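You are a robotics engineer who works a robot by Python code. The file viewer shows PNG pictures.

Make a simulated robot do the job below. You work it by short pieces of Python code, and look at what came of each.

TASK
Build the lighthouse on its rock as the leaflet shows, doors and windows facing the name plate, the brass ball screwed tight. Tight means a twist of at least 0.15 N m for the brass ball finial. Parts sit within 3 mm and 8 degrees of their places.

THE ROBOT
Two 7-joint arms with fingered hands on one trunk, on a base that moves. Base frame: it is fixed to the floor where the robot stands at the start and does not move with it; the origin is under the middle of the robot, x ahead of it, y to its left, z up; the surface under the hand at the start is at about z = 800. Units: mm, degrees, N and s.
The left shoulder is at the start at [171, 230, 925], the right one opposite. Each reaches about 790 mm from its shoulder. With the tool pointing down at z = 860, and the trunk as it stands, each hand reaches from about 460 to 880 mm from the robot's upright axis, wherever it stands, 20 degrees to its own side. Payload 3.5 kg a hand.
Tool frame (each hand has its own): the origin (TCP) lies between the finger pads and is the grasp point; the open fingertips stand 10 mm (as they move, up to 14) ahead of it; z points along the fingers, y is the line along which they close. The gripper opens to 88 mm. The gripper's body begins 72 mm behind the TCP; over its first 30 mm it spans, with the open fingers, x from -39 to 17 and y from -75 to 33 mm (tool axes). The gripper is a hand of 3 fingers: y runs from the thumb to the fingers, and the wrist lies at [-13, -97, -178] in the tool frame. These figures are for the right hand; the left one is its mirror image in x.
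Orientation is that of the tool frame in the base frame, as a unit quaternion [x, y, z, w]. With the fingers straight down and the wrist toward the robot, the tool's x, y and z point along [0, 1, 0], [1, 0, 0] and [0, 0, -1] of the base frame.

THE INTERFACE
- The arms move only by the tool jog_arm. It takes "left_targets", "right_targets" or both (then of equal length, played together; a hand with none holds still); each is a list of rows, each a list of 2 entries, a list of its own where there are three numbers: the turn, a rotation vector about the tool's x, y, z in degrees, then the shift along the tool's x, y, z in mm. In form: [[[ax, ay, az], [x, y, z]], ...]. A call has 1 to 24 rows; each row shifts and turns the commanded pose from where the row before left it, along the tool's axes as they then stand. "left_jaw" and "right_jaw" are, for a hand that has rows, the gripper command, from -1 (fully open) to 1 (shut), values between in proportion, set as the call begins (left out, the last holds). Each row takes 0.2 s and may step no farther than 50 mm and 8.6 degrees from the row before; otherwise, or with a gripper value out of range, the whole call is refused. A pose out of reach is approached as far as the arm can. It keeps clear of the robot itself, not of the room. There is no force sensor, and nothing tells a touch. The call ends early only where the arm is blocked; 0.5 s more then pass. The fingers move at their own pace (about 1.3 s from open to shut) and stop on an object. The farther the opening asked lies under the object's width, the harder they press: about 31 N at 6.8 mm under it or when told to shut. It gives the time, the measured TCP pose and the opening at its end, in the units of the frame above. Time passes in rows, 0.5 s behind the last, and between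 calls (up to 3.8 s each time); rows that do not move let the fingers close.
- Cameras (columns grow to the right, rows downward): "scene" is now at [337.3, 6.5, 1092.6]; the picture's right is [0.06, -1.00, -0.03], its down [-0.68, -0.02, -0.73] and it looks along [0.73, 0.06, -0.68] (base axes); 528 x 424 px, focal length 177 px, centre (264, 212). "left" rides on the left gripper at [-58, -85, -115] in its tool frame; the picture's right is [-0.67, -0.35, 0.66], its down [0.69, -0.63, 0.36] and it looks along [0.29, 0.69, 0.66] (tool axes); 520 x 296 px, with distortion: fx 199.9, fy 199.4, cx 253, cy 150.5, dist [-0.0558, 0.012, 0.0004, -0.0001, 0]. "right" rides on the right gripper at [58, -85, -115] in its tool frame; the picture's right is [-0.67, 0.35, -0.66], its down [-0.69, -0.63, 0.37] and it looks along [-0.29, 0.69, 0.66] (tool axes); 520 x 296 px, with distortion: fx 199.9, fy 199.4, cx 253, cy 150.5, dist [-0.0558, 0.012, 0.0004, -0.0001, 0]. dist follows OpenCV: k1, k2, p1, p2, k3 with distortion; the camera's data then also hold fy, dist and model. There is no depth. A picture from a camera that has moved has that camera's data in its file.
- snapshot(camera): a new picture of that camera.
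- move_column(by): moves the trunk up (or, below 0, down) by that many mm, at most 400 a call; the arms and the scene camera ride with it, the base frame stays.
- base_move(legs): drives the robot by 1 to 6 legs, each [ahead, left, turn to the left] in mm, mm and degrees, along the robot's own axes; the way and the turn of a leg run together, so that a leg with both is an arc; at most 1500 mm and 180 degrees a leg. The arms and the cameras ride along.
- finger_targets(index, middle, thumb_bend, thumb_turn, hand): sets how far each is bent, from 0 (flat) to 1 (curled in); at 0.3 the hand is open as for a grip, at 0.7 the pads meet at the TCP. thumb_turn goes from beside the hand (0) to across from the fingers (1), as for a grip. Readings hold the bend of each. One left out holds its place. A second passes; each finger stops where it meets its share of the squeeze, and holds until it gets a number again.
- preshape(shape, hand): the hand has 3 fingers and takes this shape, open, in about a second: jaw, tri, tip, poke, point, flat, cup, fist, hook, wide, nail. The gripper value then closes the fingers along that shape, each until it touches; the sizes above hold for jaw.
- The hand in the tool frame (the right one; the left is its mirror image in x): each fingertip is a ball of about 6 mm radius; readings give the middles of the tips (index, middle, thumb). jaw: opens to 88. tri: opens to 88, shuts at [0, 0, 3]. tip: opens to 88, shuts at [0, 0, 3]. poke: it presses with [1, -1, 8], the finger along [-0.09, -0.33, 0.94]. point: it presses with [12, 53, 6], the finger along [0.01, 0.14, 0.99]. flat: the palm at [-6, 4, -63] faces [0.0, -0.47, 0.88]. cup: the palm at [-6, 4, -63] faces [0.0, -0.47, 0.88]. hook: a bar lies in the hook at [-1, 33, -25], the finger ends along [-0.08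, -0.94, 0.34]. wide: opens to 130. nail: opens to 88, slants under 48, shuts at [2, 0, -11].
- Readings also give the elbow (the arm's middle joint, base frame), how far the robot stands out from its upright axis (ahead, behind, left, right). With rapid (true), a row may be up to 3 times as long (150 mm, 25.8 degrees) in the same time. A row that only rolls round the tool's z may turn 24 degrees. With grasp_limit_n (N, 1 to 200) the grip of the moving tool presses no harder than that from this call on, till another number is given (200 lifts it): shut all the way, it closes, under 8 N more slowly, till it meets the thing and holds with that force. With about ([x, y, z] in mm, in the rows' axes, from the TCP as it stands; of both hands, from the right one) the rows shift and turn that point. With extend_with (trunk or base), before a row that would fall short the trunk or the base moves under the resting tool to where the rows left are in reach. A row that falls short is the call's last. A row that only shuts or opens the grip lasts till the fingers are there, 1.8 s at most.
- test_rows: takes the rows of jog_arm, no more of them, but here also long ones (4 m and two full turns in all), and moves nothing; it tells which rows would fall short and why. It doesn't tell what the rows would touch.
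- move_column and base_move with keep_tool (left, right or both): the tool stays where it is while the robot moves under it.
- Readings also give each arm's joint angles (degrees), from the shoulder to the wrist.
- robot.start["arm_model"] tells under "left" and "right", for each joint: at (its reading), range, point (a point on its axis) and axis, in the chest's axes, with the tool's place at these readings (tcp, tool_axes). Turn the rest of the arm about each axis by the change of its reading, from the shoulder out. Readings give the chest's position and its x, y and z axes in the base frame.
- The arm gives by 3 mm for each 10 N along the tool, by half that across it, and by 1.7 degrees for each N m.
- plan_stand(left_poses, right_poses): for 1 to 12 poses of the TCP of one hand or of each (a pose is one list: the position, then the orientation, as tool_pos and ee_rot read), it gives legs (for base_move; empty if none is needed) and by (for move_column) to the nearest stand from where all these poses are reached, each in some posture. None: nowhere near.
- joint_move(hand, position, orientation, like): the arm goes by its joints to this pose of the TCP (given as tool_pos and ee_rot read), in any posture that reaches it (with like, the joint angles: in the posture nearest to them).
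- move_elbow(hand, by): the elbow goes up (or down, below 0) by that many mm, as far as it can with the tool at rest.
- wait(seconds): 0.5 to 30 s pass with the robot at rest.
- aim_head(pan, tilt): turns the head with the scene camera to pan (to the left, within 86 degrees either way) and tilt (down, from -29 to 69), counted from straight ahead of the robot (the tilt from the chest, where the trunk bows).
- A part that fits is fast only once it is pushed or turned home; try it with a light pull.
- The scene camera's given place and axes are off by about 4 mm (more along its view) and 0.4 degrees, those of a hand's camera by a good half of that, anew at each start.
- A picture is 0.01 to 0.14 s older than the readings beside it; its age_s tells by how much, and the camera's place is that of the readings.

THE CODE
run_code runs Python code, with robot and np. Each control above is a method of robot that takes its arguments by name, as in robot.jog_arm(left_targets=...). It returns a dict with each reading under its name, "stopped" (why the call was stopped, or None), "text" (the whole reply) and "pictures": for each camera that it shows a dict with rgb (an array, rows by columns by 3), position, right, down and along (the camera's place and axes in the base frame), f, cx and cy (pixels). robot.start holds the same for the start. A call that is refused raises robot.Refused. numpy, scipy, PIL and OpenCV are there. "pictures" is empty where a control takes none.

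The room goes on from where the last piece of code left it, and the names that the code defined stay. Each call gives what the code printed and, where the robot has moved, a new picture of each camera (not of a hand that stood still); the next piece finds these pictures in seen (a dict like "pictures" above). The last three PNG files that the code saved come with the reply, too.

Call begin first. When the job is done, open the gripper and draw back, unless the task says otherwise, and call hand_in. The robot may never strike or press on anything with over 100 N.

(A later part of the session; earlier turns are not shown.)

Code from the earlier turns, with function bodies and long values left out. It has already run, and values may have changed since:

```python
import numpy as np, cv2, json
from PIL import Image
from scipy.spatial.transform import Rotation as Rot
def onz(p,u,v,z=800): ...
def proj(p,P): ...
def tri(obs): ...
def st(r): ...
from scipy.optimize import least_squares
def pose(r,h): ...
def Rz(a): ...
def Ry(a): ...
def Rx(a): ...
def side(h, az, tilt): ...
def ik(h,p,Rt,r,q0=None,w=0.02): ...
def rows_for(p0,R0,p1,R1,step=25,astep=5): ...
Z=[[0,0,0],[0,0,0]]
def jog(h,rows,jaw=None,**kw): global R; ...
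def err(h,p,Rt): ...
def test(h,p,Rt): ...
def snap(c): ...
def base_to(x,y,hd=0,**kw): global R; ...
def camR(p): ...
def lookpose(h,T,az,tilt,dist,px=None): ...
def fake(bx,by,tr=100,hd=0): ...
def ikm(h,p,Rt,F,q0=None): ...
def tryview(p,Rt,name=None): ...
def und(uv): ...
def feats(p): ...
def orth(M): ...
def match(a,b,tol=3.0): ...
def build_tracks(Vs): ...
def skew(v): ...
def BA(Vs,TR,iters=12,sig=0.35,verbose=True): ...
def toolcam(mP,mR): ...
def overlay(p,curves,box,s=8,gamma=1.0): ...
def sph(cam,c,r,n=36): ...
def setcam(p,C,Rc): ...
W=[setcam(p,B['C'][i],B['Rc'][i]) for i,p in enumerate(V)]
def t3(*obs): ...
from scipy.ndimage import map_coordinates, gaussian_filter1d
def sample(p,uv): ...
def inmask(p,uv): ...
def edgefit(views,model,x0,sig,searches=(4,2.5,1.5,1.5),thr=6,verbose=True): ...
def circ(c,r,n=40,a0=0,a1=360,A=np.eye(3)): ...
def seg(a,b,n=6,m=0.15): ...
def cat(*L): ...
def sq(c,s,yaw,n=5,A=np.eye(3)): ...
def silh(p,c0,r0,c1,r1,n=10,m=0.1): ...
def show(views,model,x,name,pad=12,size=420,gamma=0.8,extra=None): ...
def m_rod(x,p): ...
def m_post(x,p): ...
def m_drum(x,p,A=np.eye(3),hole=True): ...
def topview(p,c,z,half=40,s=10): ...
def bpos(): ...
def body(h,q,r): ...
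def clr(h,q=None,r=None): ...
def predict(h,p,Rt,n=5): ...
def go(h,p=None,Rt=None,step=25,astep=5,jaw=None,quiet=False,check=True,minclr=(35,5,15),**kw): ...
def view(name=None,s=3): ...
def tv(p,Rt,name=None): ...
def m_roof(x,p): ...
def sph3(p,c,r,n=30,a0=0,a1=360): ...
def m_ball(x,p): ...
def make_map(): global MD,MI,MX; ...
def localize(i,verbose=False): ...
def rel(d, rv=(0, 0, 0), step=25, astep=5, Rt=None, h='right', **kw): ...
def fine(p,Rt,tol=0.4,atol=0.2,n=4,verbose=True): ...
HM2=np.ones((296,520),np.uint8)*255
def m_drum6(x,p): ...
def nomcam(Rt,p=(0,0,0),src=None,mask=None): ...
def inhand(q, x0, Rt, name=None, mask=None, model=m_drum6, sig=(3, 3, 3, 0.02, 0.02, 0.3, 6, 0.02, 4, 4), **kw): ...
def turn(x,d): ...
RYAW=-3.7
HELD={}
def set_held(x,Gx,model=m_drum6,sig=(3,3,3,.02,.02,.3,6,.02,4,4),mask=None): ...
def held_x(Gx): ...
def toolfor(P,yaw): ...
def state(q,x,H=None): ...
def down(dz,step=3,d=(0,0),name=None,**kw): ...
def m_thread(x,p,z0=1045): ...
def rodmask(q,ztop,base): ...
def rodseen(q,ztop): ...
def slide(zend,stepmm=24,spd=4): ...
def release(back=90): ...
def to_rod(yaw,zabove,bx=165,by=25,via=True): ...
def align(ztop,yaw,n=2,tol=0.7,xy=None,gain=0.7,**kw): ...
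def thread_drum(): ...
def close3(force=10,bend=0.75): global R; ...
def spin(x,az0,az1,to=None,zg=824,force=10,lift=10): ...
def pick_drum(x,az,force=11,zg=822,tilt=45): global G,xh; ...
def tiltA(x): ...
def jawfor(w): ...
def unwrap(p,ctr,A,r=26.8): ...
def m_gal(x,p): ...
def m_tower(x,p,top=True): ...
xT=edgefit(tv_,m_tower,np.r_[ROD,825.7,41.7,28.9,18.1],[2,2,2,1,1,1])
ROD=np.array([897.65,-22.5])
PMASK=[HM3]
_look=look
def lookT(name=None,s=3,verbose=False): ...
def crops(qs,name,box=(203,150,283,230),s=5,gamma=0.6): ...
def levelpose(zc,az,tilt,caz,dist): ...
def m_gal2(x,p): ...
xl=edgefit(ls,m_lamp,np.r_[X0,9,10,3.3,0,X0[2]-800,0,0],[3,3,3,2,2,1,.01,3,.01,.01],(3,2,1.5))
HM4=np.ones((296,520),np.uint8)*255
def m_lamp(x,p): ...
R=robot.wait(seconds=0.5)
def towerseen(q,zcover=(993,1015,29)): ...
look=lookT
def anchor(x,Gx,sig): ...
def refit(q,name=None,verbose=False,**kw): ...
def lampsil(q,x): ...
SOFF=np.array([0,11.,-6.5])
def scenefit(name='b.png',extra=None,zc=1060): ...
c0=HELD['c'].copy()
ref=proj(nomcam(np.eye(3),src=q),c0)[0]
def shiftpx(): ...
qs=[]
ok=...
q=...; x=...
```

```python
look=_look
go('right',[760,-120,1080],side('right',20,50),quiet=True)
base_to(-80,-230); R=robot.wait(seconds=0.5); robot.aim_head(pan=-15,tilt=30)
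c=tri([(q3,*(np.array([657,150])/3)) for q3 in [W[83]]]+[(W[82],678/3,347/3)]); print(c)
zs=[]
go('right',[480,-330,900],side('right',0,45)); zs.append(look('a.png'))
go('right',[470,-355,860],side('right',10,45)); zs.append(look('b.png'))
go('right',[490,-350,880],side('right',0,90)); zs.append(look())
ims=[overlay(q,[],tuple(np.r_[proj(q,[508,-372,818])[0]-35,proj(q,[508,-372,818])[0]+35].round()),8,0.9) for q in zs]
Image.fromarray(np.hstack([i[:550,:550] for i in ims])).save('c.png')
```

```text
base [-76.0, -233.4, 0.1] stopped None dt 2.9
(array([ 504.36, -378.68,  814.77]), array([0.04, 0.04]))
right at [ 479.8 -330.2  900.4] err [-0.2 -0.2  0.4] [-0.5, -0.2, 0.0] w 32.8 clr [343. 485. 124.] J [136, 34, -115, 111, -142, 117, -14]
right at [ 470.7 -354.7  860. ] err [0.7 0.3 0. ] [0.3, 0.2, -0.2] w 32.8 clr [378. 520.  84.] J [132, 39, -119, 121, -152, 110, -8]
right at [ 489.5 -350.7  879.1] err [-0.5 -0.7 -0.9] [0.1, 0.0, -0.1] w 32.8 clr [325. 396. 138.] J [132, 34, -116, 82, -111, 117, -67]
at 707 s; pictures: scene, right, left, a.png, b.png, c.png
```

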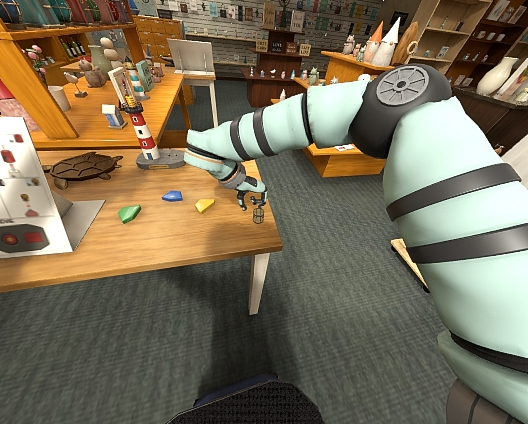

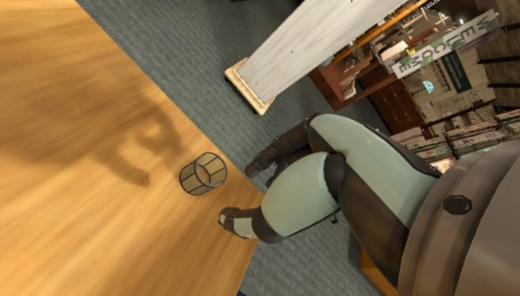

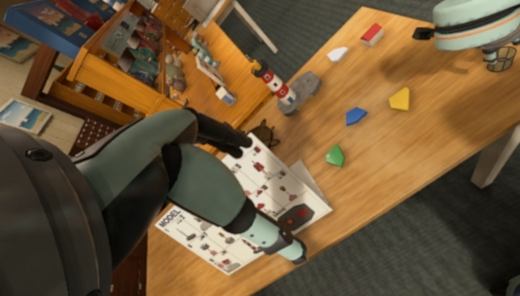

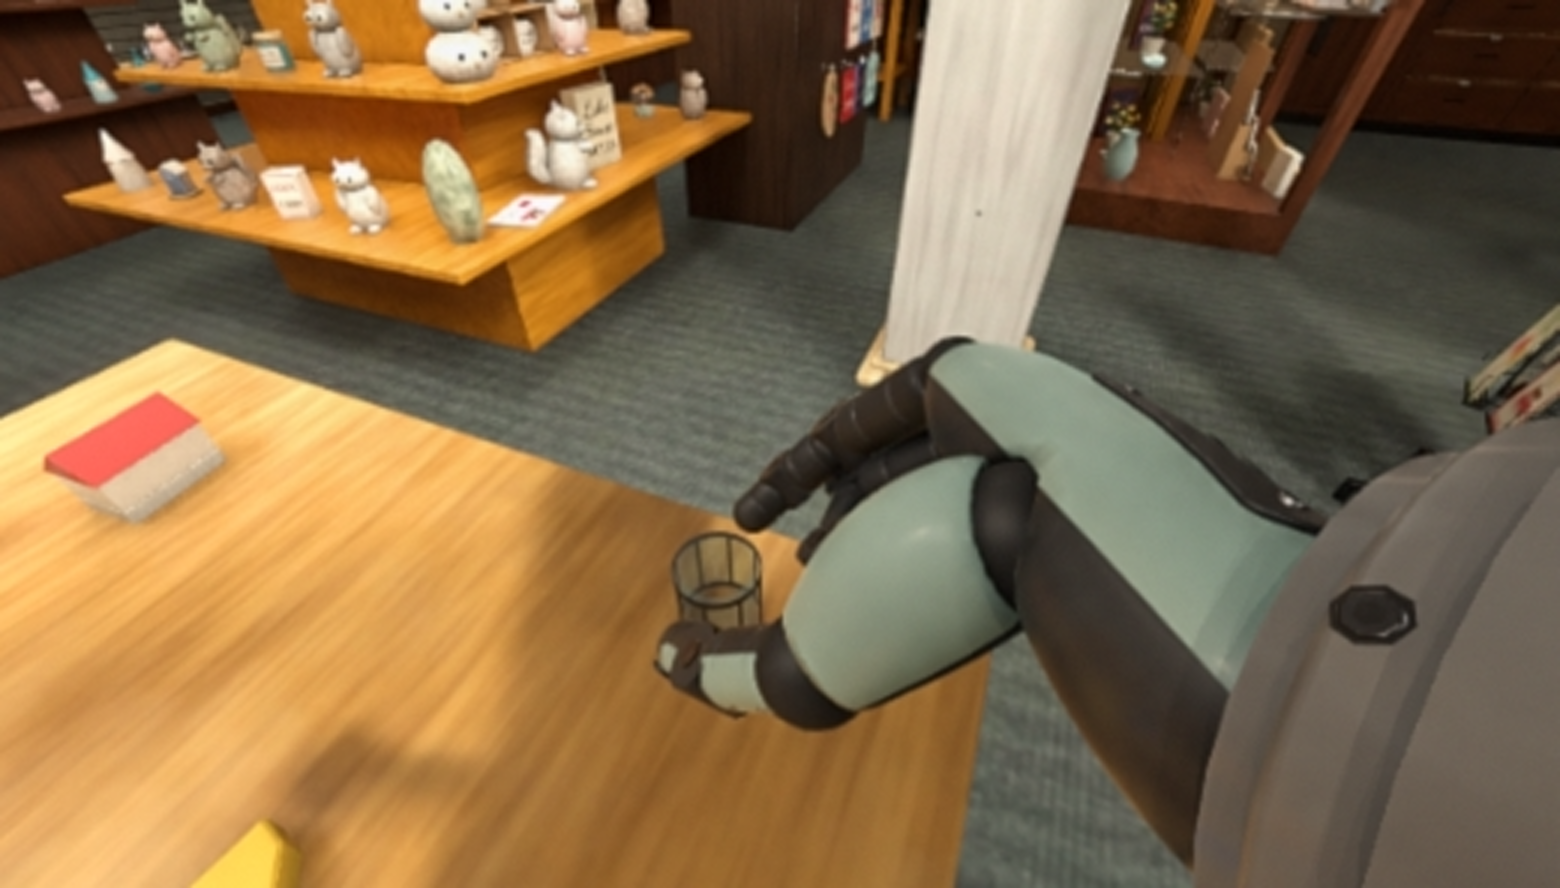

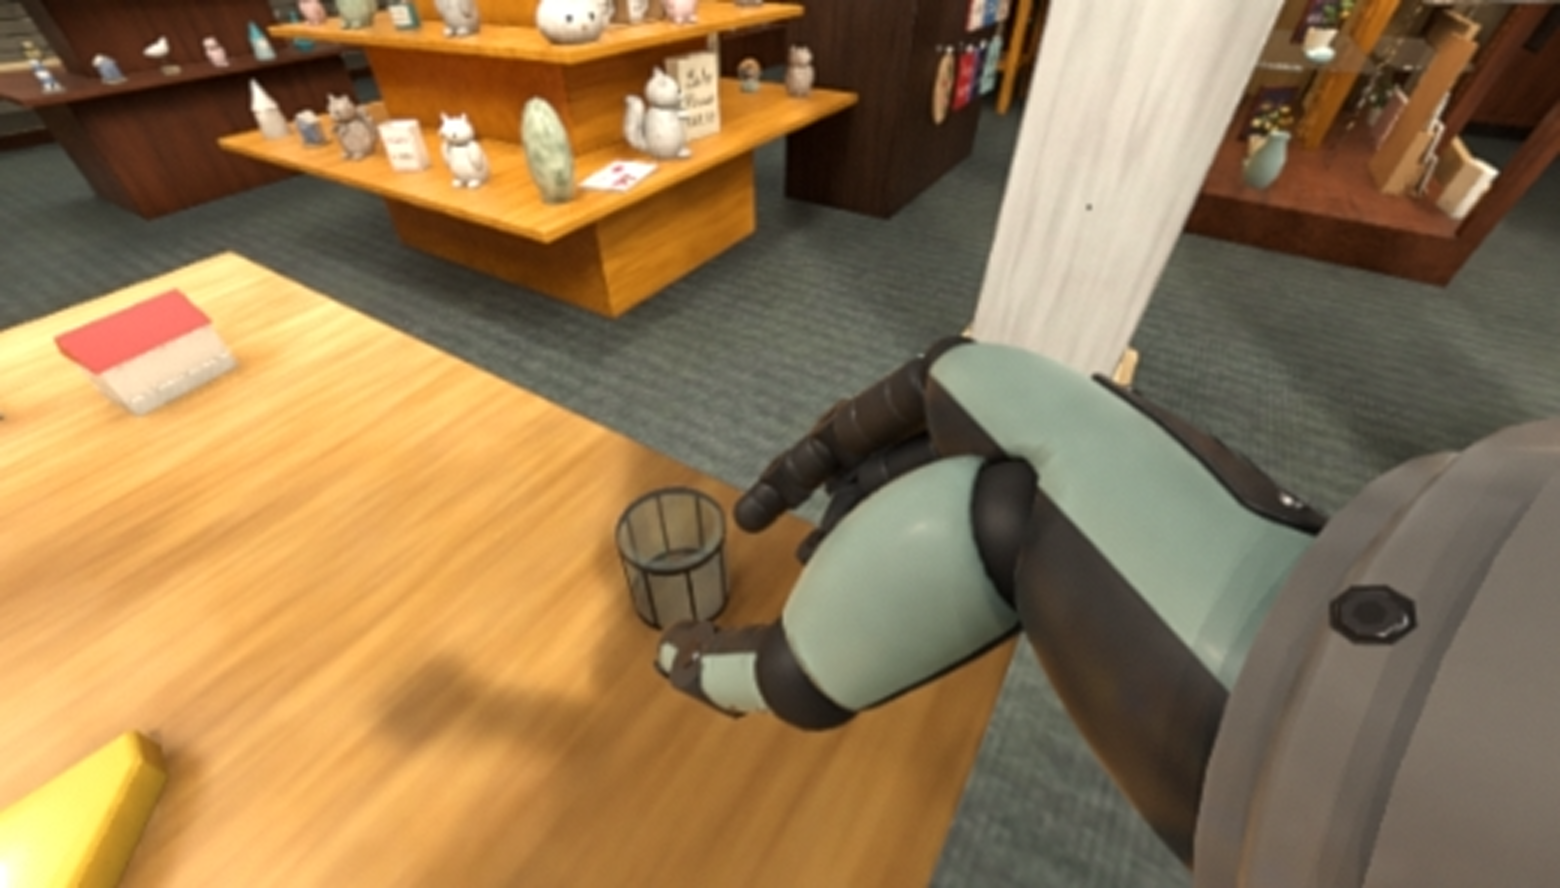

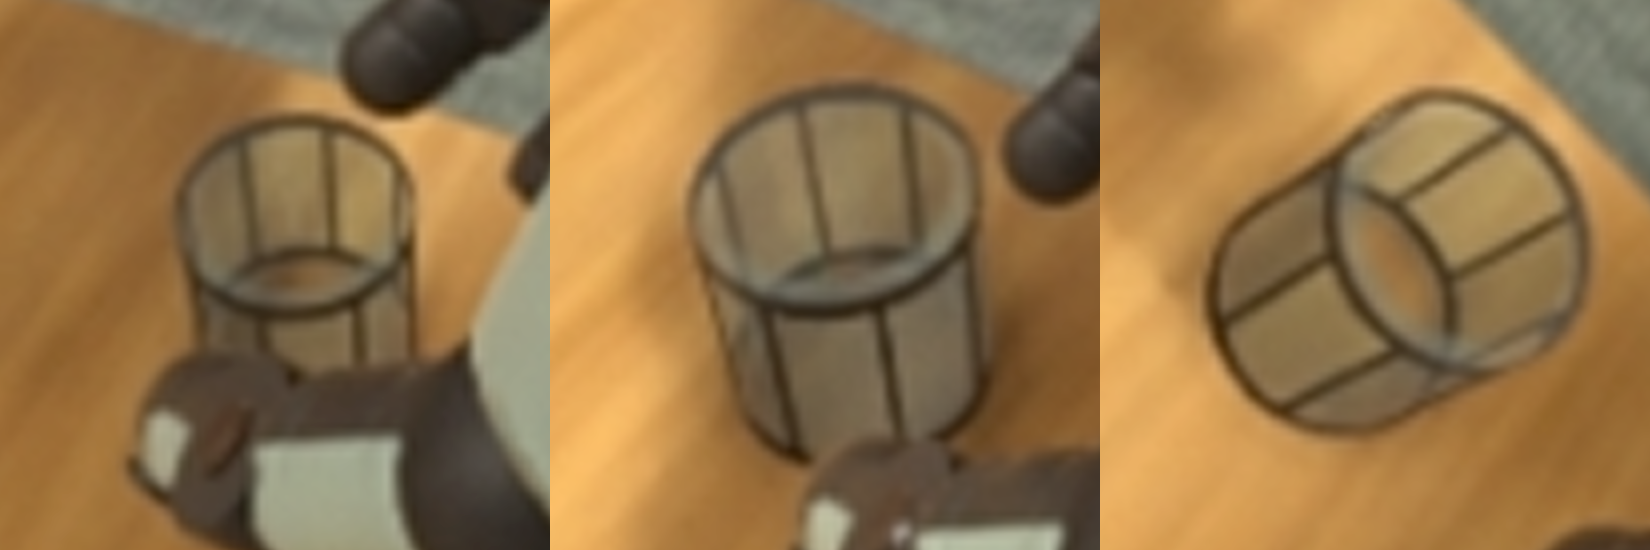

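```python
def edgefit(views,model,x0,sig,searches=(4,2.5,1.5,1.5),thr=6,verbose=True):
    ridge=getattr(model,'ridge',False)
    x=np.array(x0,float); x0=x.copy(); sig=np.array(sig,float)
    for S in searches:
        data=[]
        for p in views:
            P,T=model(x,p); uv=proj(p,P); t=proj(p,P+0.05*T)-uv; t/=np.linalg.norm(t,axis=1)[:,None]; nn=np.stack([-t[:,1],t[:,0]],1)
            s=np.arange(-S-2.5,S+2.51,0.125); pr=sample(p,uv[:,None]+s[None,:,None]*nn[:,None])
            if ridge: g=np.maximum(0,gaussian_filter1d(pr[...,:2].mean(2),5,axis=1,order=2,mode='nearest'))*64*2
            else: g=np.linalg.norm(gaussian_filter1d(pr,3,axis=1,order=1,mode='nearest'),axis=2)*8
            pk=(g[:,1:-1]>=g[:,:-2])&(g[:,1:-1]>=g[:,2:]); sc=g[:,1:-1]*pk*np.exp(-0.5*(s[1:-1]/S)**2)*(abs(s[1:-1])<=S)
            k=sc.argmax(1)+1; gk=g[np.arange(len(k)),k]; ok=(sc.max(1)>thr)&inmask(p,uv)
            data.append((uv+s[k][:,None]*nn,nn,ok*np.minimum(1,gk/25)))
        def f(x): return np.concatenate([((proj(p,model(x,p)[0])-e)*nn).sum(1)*w/0.3 for p,(e,nn,w) in zip(views,data)]+[(x-x0)/sig])
        s_=least_squares(f,x,loss='soft_l1',x_scale=np.minimum(sig,1)); x=s_.x
    if verbose:
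        rr=[((proj(p,model(x,p)[0])-e)*nn).sum(1)[w>0] for p,(e,nn,w) in zip(views,data)]
        print('fit',x,'n',[len(r) for r in rr],'medabs',[round(float(np.median(abs(r))),2) if len(r) else None for r in rr])
    return x
def m_glaz(x,p):
    A=tiltA(x); top=np.array(x[:3]); bot=top-A[:,2]*x[7]; n=A[:,2]
    L=[circ(top-n*x[5],x[3],40,A=A),circ(bot+n*x[5],x[3],32,A=A)]
    for k in range(8):
        d=A@Rz(x[6]+45*k)@[x[4],0,0]; L.append(seg(bot+d,top+d,6,0.15))
    return cat(*L)
m_glaz.ridge=True
for z in zs: z['mask']=HM4
def cp(q,u,v,k): 
    b=(proj(q,[508,-372,818])[0]-35).round(); return (q,b[0]+(u-550*k)/8-0.5,b[1]+v/8-0.5)
X0,res=tri([cp(zs[0],297,212,0),cp(zs[1],835,195,1),cp(zs[2],1460,230,2)]); print(X0,res)
Pm=onz(*cp(zs[2],1512,125,2),X0[2]); print(Pm-X0)
y0=np.degrees(np.arctan2(*(Pm-X0)[[1,0]]))
xz=edgefit(zs,m_glaz,np.r_[X0,16,16,0.8,y0,X0[2]-799.8,0,0],[3,3,3,2,2,.01,8,3,.01,.01],(3,2,1.5,1)); show(zs,m_glaz,xz,'a.png',size=550,pad=5)
```

```text
[ 507.23 -375.01  833.08] [0.51 0.56 0.41]
[  2.46 -17.22   0.  ]
fit [ 507.2  -374.78  834.16   17.02   17.16    0.8   -82.82   33.66   -0.     -0.  ] n [74, 96, 119] medabs [0.27, 0.24, 0.26]
at 707 s; pictures: a.png
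```

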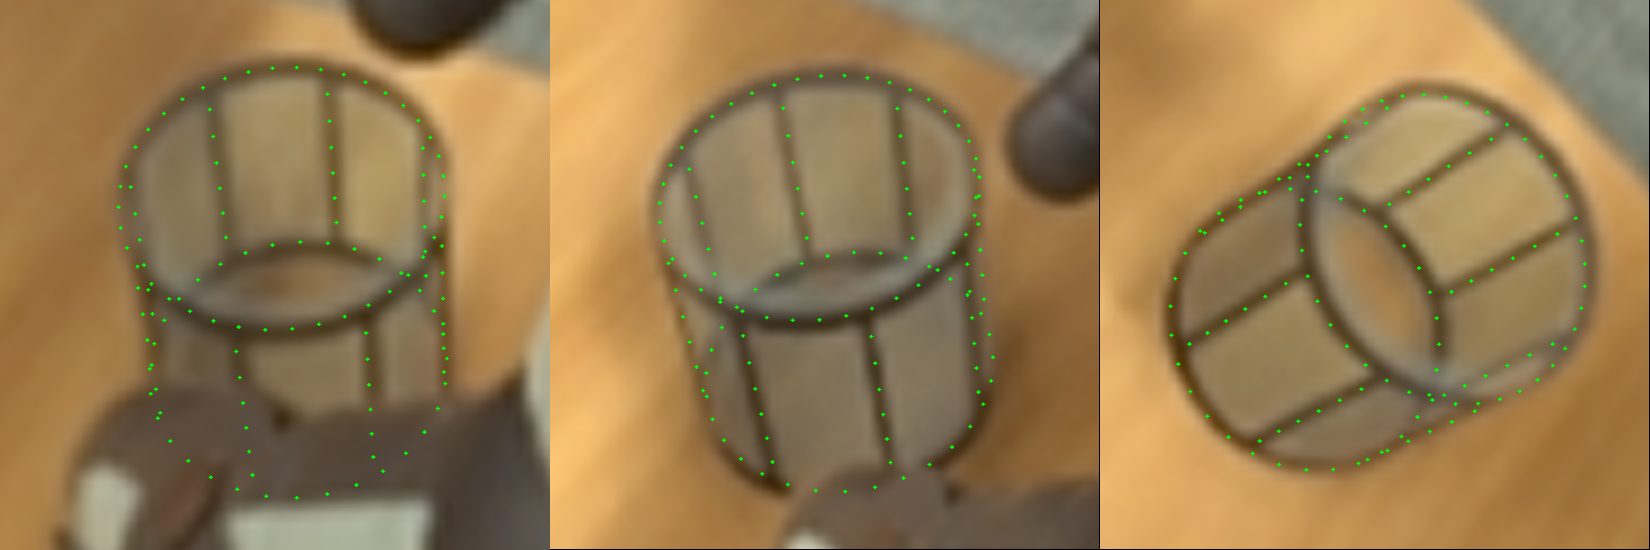

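```python
az=-12; G=side('right',az,45); P=np.r_[xz[:2],826.2]-Rz(az)@[2.2,0,0]
jog('right',[Z,Z],jaw=jawfor(54),grasp_limit_n=200); print(R['right_gripper_width'],R['right_fingertips'])
go('right',P+[0,0,60],side('right',-6,65),quiet=True)
go('right',P+[0,0,40],G)
q=look(); rel(P+[0,0,30]-q['tp'],Rot.from_matrix(G@q['tR'].T).as_rotvec(degrees=True),Rt=q['tR'],step=8); q=look()
rel(P+[0,0,2]-q['tp'],Rt=G,step=6)
ZS=(3,3,.4,.02,.02,.01,3,.02,.1,.1)
HM7=HM2.copy()
q=look(); x0=xz.copy(); x0[:3]-=q['tp']
xa=inhand(q,x0,q['tR'],mask=HM7,model=m_glaz,sig=ZS,searches=(3,2,1.5,1))
want=np.r_[(Rz(az)@[2.2,0,0])[:2],7.9]; rel(xa[:3]-want,Rt=G,step=2); xa[:3]=want
jog('right',[Z,Z],jaw=jawfor(40)); print(R['right_gripper_width'],R['right_fingertips'])
q0=look(); xa=inhand(q0,xa,G,mask=HM7,model=m_glaz,sig=ZS,searches=(2,1.5,1)); print('tool frame',G.T@(xa[:3]-[0,0,10.1]))
jog('right',[Z],jaw=1,grasp_limit_n=6); jog('right',[Z,Z]); print(R['right_gripper_width'],R['right_fingertips'])
ZS2=(3,3,.1,.02,.02,.01,3,.02,3,3)
q1=look(); xa=inhand(q1,xa,G,mask=HM7,model=m_glaz,sig=ZS2,searches=(3,2,1.5,1))
rel([0,0,25],Rt=G,step=6)
q=look(); xh=inhand(q,xa,G,'a.png',mask=HM7,model=m_glaz,sig=ZS2,searches=(2,1.5,1)); print(R['right_fingertips'])
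crops([q0,q1,q],'b.png',box=(203,150,283,230),s=6,gamma=0.9)
```

```text
50.9 [[-0.2, 32.9, 2.9], [-7.2, -3.8, -40.9], [0.1, -32.6, 1.9]]
right at [ 504.3 -376.2  867.5] err [-0.75 -1.88  1.3 ] [0.0, -0.0, 0.2] w 51.2 clr [341. 468.  91.] J [132, 34, -120, 103, -138, 116, -11]
fit [  1.42  -0.93   7.31  17.02  17.16   0.8  -82.43  33.67   0.16   0.05] n [64] medabs [0.13]
39.7 [[0.0, 25.6, 2.5], [-7.2, -3.8, -40.9], [-0.2, -27.6, 2.4]]
fit [  1.86   0.25   8.03  17.01  17.16   0.8  -83.01  33.67   0.25   0.06] n [61] medabs [0.12]
tool frame [-0.22 -0.63  2.71]
27.2 [[0.3, 20.0, 2.6], [-6.9, -1.9, -47.6], [0.2, -20.7, 2.9]]
fit [  1.63   0.51   8.08  17.02  17.16   0.79 -84.09  33.67  -0.06   0.31] n [65] medabs [0.14]
fit [  1.6    0.57   8.13  17.03  17.16   0.79 -84.15  33.68  -0.07   0.16] n [62] medabs [0.12]
[[0.3, 20.0, 2.6], [-7.5, -2.2, -49.9], [0.2, -20.7, 2.9]]
at 719 s; pictures: scene, right, a.png, b.png
```

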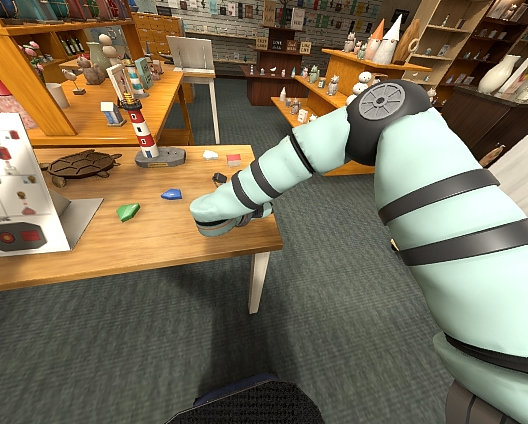

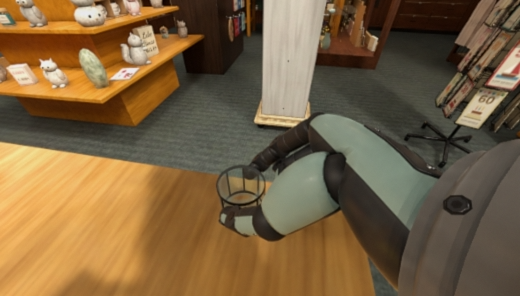

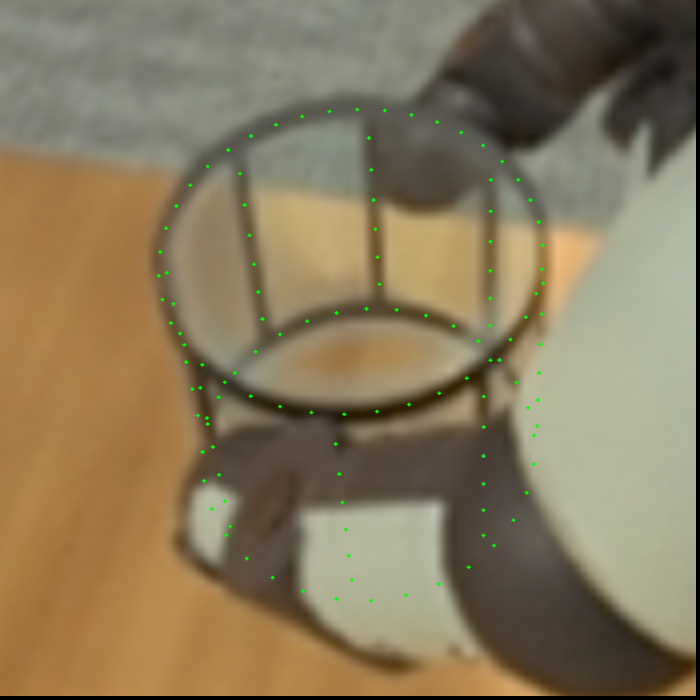

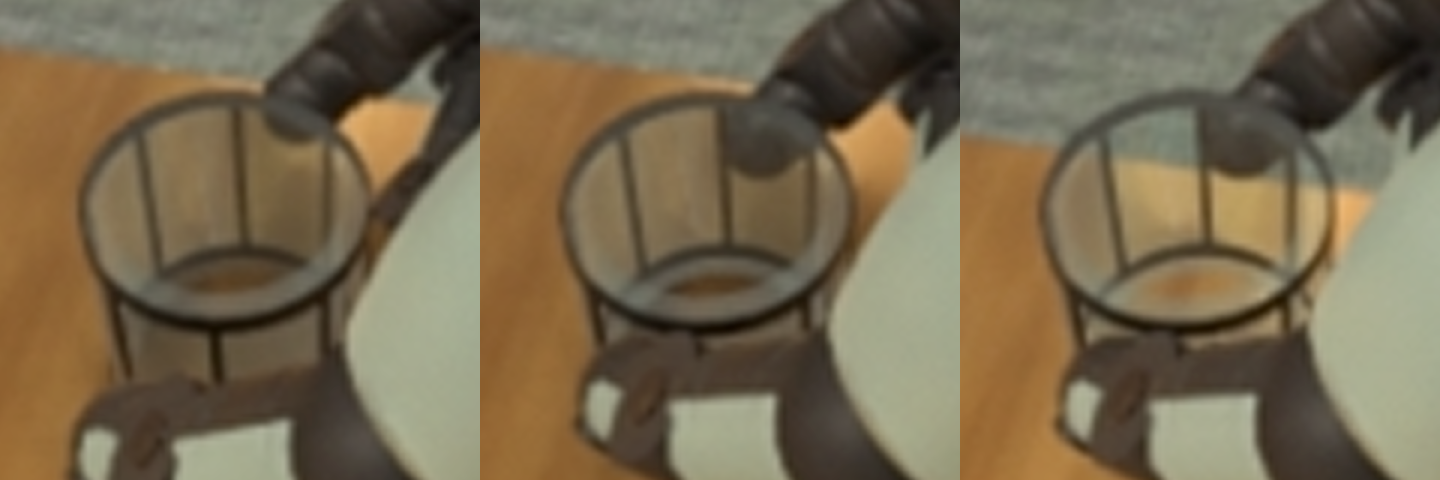

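```python
set_held(xh,G,m_glaz,ZS2,HM7); anchor(xh,G,(1.5,1.5,0.03,.02,.02,.01,1.5,.02,1.5,1.5))
YZ=RYAW-45
p,Rt=toolfor(np.r_[ROD,1115],YZ); print(p,np.degrees(np.arctan2(Rt[1,2],Rt[0,2])))
go('right',bpos()+[620,-130,1000],Rt,quiet=True); go('right',bpos()+[620,-130,1125],Rt,quiet=True)
base_to(110,25); base_to(163,25); R=robot.wait(seconds=0.5); robot.aim_head(pan=-5,tilt=10)
KW=dict(searches=(2.5,1.5,1),thr=4)
q=look(); x=refit(q,verbose=True,**KW)
go('right',p+[-40,-30,10],Rt,quiet=True); go('right',p,Rt)
HMT=HM2.copy(); cv2.circle(HMT,(241,192),32,0,-1); PMASK[0]=HMT
look=lookT
q,x=align(1110,YZ,n=3,tol=0.6,**KW); print(q['toff'])
refit(q,'a.png',**KW)
def tubesil(q,x,r): return lambda s: silh(s,q['tp']+x[:3]-tiltA(x)[:,2]*x[7],r,q['tp']+x[:3],r,10,0)[0]
s=scenefit(extra=tubesil(q,x,17.5))
```

```text
[ 896.69  -23.86 1106.87] 23.554905953794794
base [113.6, 21.4, -0.5] stopped None dt 2.2
base [158.5, 25.8, 0.3] stopped None dt 1.5
fit [  1.69   0.81   8.13  17.04  17.16   0.79 311.18  33.68   1.76   0.21] n [65] medabs [0.11]
right at [ 897.7  -24.4 1108.5] err [ 1.01 -0.54  1.63] [0.2, 0.0, 0.1] w 28.1 clr [156.  92. 189.] J [143, 35, -109, 64, -126, 88, -64]
v261 top [ 1.75 -1.61] bot [ 1.81 -0.49] ztop 1116.1 yaw 311.3 tilt [ 1.89 -0.11] | hand c [ 6.99 -0.05 -4.51] tcp [ 897.82  -24.81 1107.97]
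v262 top [-1.19 -0.42] bot [-1.25 -0.16] ztop 1109.1 yaw 311.3 tilt [0.44 0.11] | hand c [ 7.01 -0.08 -4.48] tcp [ 894.84  -23.84 1100.99]
v263 top [-1.06  0.11] bot [-0.92 -0.85] ztop 1109.7 yaw 313.1 tilt [-1.63 -0.23] | hand c [ 6.59 -0.39 -4.88] tcp [ 895.67  -23.44 1101.56]
v264 top [0.01 0.57] bot [-0.05  0.57] ztop 1109.6 yaw 311.4 tilt [-0.01  0.1 ] | hand c [ 6.56 -0.43 -4.94] tcp [ 896.74  -22.73 1101.47]
[-0.29 -0.24]
at 732 s; pictures: scene, right, left, a.png, b.png
```

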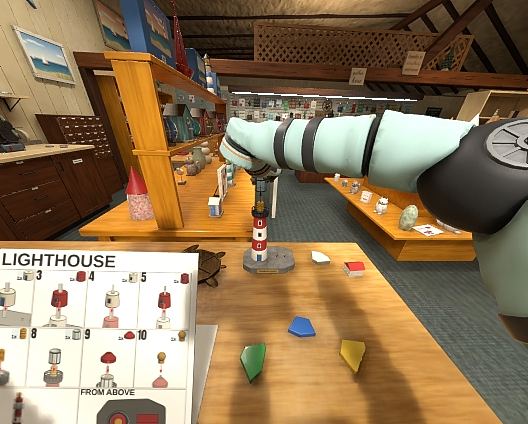

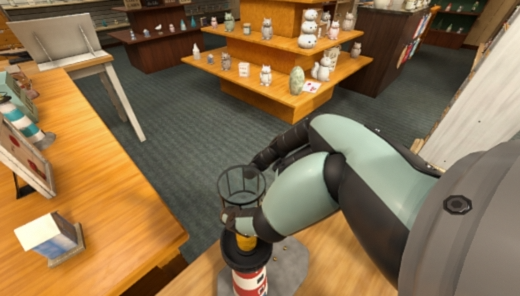

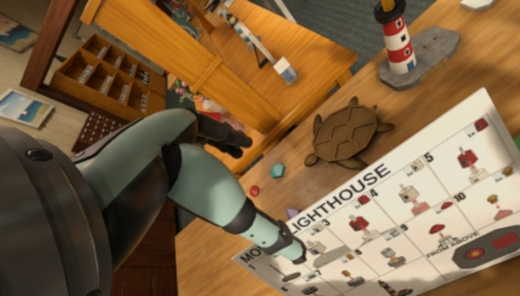

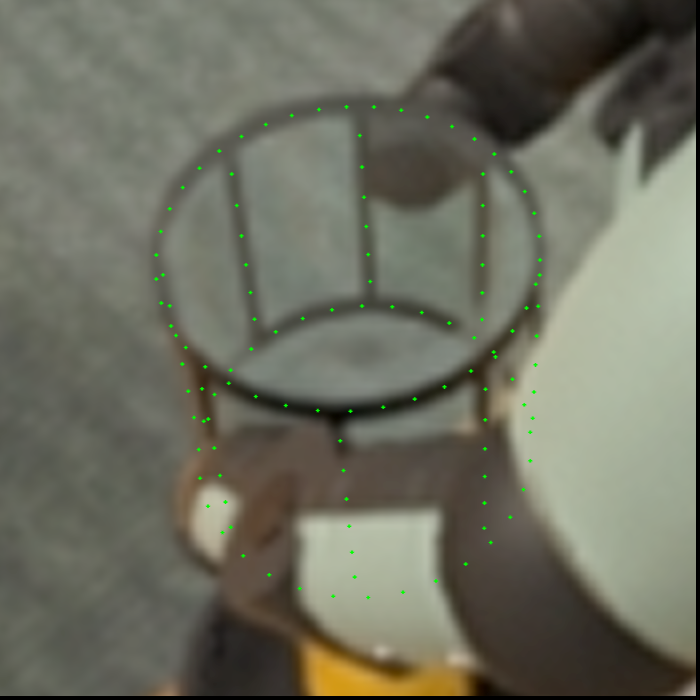

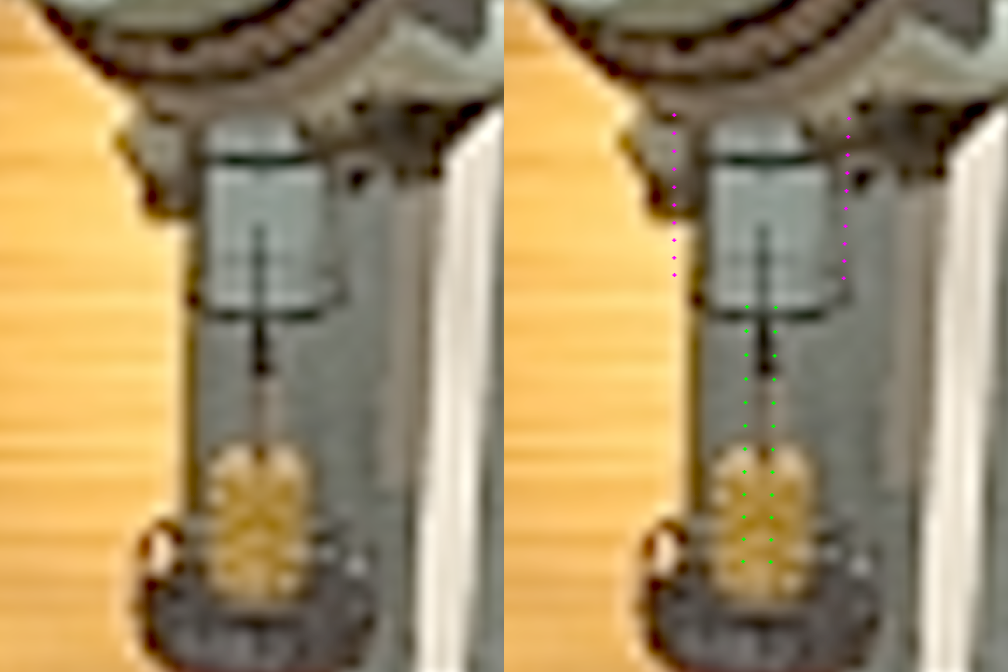

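```python
q,x=down(30,6,d=(0,-0.3),**KW)
q,x=down(25,5,**KW)
q,x=down(q['tp'][2]+x[2]-1044,3,**KW)
q,x=align(1043,YZ,n=2,tol=0.4,**KW)
refit(q,'a.png',**KW); crops([q],'b.png',box=(196,145,296,245),s=9,gamma=0.7)
```

```text
v265 top [-0.53 -0.62] bot [-0.39  0.39] ztop 1079.6 yaw 310.2 tilt [ 1.71 -0.24] | hand c [ 6.81  0.   -4.69] tcp [ 895.73  -23.64 1071.42]
v266 top [-0.18 -0.26] bot [ 0.27 -0.19] ztop 1054.9 yaw 311.0 tilt [ 0.1  -0.77] | hand c [ 6.89  0.16 -4.6 ] tcp [ 895.9   -23.18 1046.75]
v267 top [ 0.28 -0.06] bot [0.65 0.34] ztop 1044.2 yaw 310.6 tilt [ 0.68 -0.62] | hand c [ 6.88  0.11 -4.62] tcp [ 896.41  -23.02 1036.05]
v268 top [ 0.28 -0.05] bot [0.57 0.25] ztop 1044.3 yaw 310.7 tilt [ 0.5 -0.5] | hand c [ 6.88  0.12 -4.62] tcp [ 896.39  -23.   1036.12]
v269 top [-0.26  0.42] bot [0.06 0.71] ztop 1041.7 yaw 311.2 tilt [ 0.49 -0.54] | hand c [ 6.88  0.08 -4.61] tcp [ 895.87  -22.6  1033.59]
v270 top [ 0.01 -0.44] bot [ 0.04 -0.6 ] ztop 1043.2 yaw 310.9 tilt [-0.27 -0.06] | hand c [ 6.91  0.13 -4.58] tcp [ 895.99  -23.5  1035.06]
at 737 s; pictures: scene, right, a.png, b.png
```

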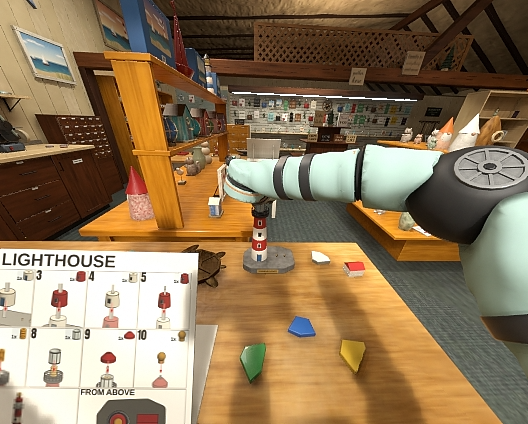

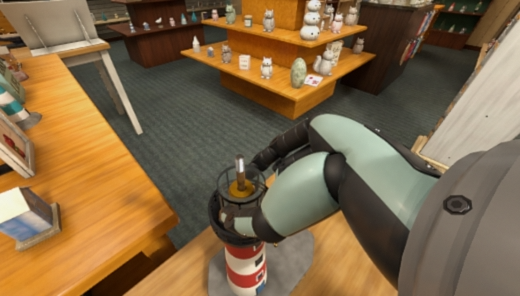

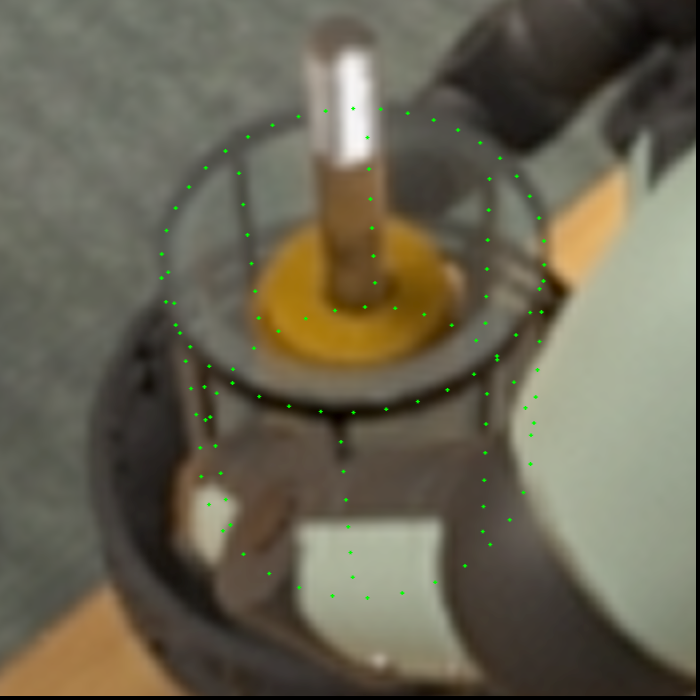

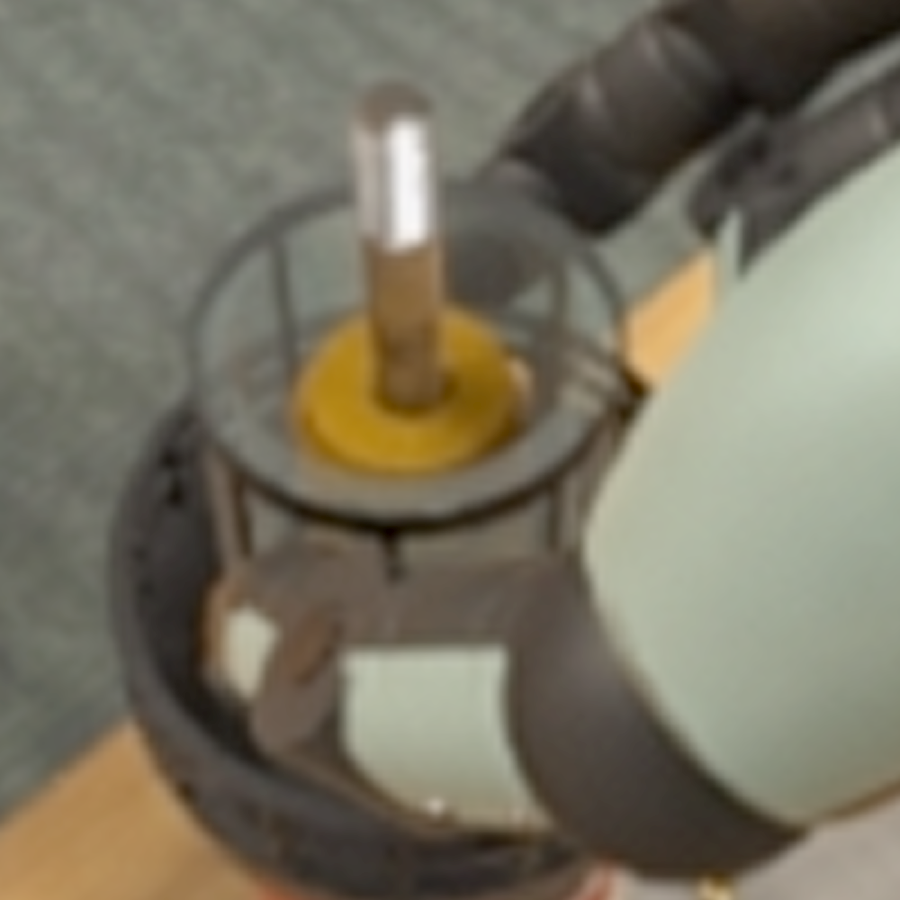

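```python
ref=proj(nomcam(np.eye(3),src=q),HELD['c'])[0]; qs=[q]
for k in range(4):
    q,x=down(2,1,d=(0,0.3 if k==0 else 0),**KW); qs.append(q); print('   px shift',shiftpx())
    if np.linalg.norm(shiftpx())>1.0: print('contact'); break
crops(qs,'a.png',box=(203,140,283,240),s=5,gamma=0.7)
```

```text
v271 top [ 0.57 -0.8 ] bot [ 0.67 -1.17] ztop 1041.9 yaw 311.0 tilt [-0.64 -0.18] | hand c [ 6.95  0.16 -4.54] tcp [ 896.48  -23.85 1033.81]
   px shift [-0.05 -0.06]
v272 top [ 0.91 -1.36] bot [ 1.19 -2.17] ztop 1040.3 yaw 311.0 tilt [-1.38 -0.48] | hand c [ 6.97  0.25 -4.52] tcp [ 896.77  -24.34 1032.2 ]
   px shift [-0.04 -0.16]
v273 top [ 0.55 -1.56] bot [ 0.32 -2.34] ztop 1037.7 yaw 310.7 tilt [-1.32  0.38] | hand c [ 7.03  0.16 -4.46] tcp [ 896.37  -24.66 1029.59]
   px shift [-0.2 -0.1]
v274 top [ 0.89 -0.91] bot [ 0.33 -1.25] ztop 1036.4 yaw 310.8 tilt [-0.57  0.96] | hand c [ 7.04 -0.05 -4.46] tcp [ 896.79  -24.2  1028.29]
   px shift [-0.32  0.11]
at 740 s; pictures: scene, right, a.png
```

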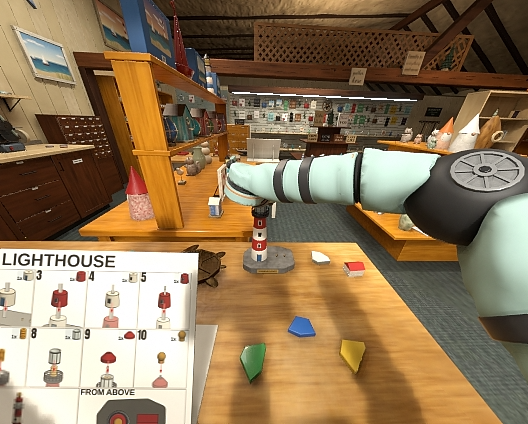

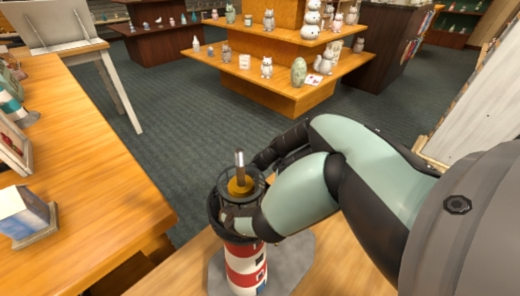

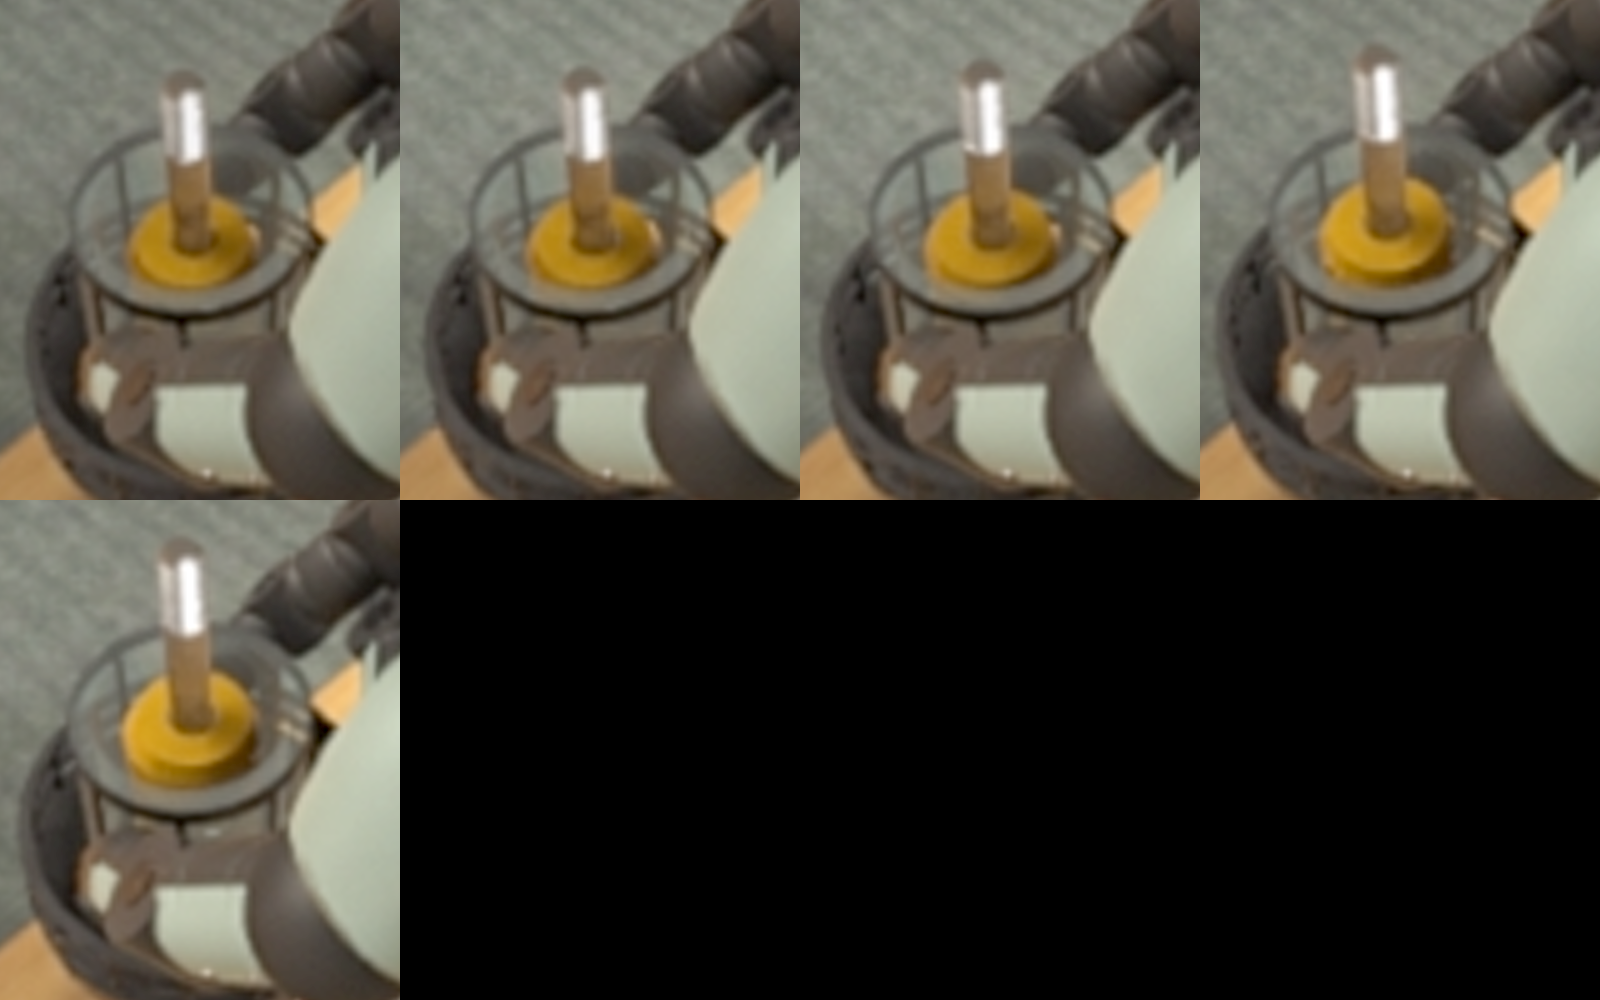

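```python
jog('right',[Z,Z],jaw=jawfor(48),grasp_limit_n=200); print(R['right_gripper_width'],R['right_fingertips'])
qs=[look()]
jog('right',[[[0,0,0],[0,0,-8]]]*9); look=_look; qs.append(look())
crops(qs[:1],'a.png',box=(196,145,296,245),s=6,gamma=0.7)
def levelview(zc,name,half=45,s=10):
    p,Rt,uv=levelpose(zc,100,90,-12,195)
    go('right',[770,-80,max(1000,p[2]+20)],side('right',60,75),quiet=True)
    go('right',p+[-20,-20,10],Rt,quiet=True); go('right',p,Rt)
    qb=look(); im=np.mean([snap('right')['rgb'] for _ in range(3)],0).astype(np.uint8); qb['rgb']=im
    # re-project on the upright plane through the rod
    d=np.r_[ROD,0]-qb['position']; d[2]=0; d/=np.linalg.norm(d); u=np.array([d[1],-d[0],0])
    g=(np.arange(2*half*s)+0.5)/s-half; U,Zz=np.meshgrid(g,zc+15-g)
    uv=proj(qb,np.r_[ROD,0]+U.reshape(-1,1)*u+Zz.reshape(-1,1)*[0,0,1]).reshape(U.shape+(2,)).astype(np.float32)
    o=cv2.remap(im,uv[...,0],uv[...,1],cv2.INTER_CUBIC); o=(255*(o/255.)**0.65).astype(np.uint8)
    for z in range(int(zc+15-half)//5*5+5,int(zc+15+half),5):
        y=int((zc+15+half-z)*s); o[y,:25]=(0,255,0); o[y,-25:]=(0,255,0); cv2.putText(o,str(z),(28,y+4),0,0.4,(0,255,255),1)
    o[::12,half*s]=(0,255,0)
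    Image.fromarray(o).save(name); return qb
qb=levelview(1015,'b.png')
```

```text
48.1 [[0.0, 31.0, 4.0], [-7.5, -3.7, -39.7], [-0.1, -30.7, 2.0]]
right at [798.2 -25.1 902.1] err [ 1.35 -0.85 -0.44] [0.1, 0.1, -0.0] w 48.2 clr [ 77.  88. 159.] J [131, 48, -110, 93, -114, 57, -124]
at 749 s; pictures: scene, right, a.png, b.png
```

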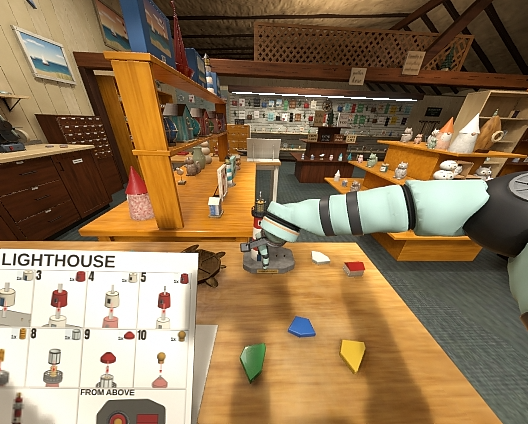

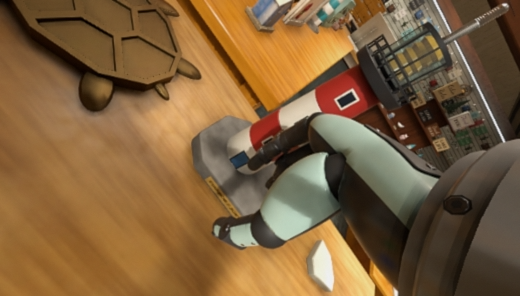

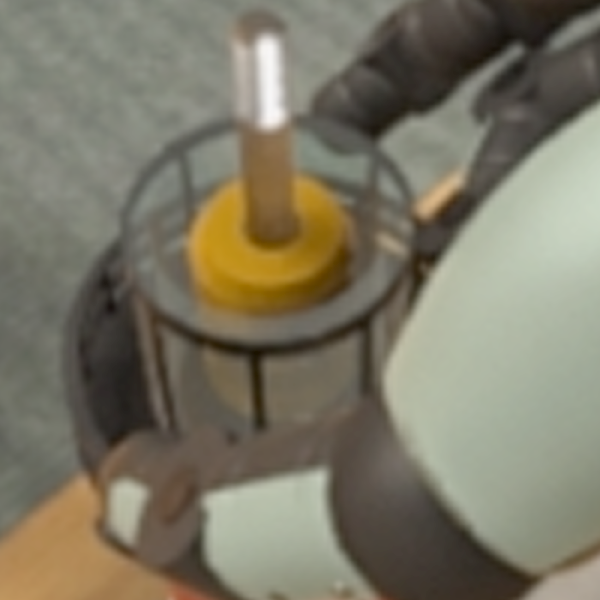

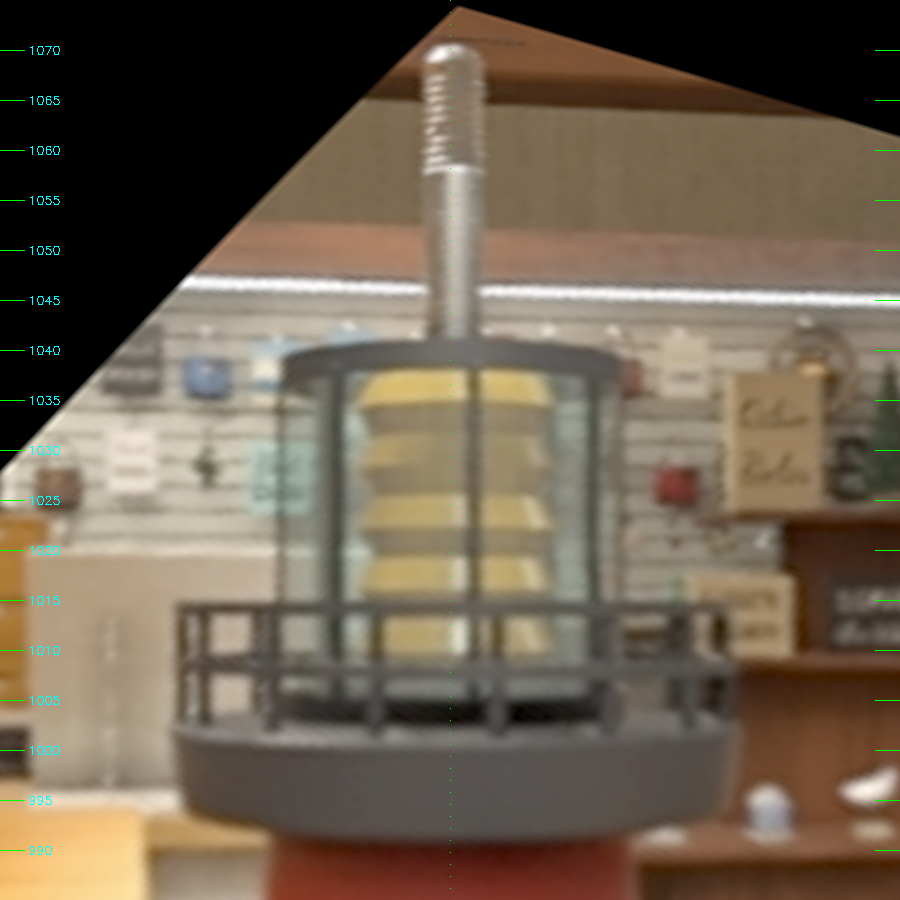

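```python
import inspect
go('right',[760,-80,1000],side('right',60,75))
go('right',bpos()+[540,-200,1180],side('right',15,50))
```

```text
right at [758.2 -81.8 998.6] err [-1.8 -1.8 -1.4] [-0.2, 0.0, -0.0] w 48.2 clr [114. 160. 187.] J [145, 60, -111, 106, -119, 80, -91]
right at [ 698.9 -173.8 1181.4] err [0.8 0.4 1.4] [0.2, -0.1, -0.0] w 48.2 clr [264. 323. 192.] J [162, 71, -104, 110, -137, 125, -76]
at 754 s; pictures: scene, right
```

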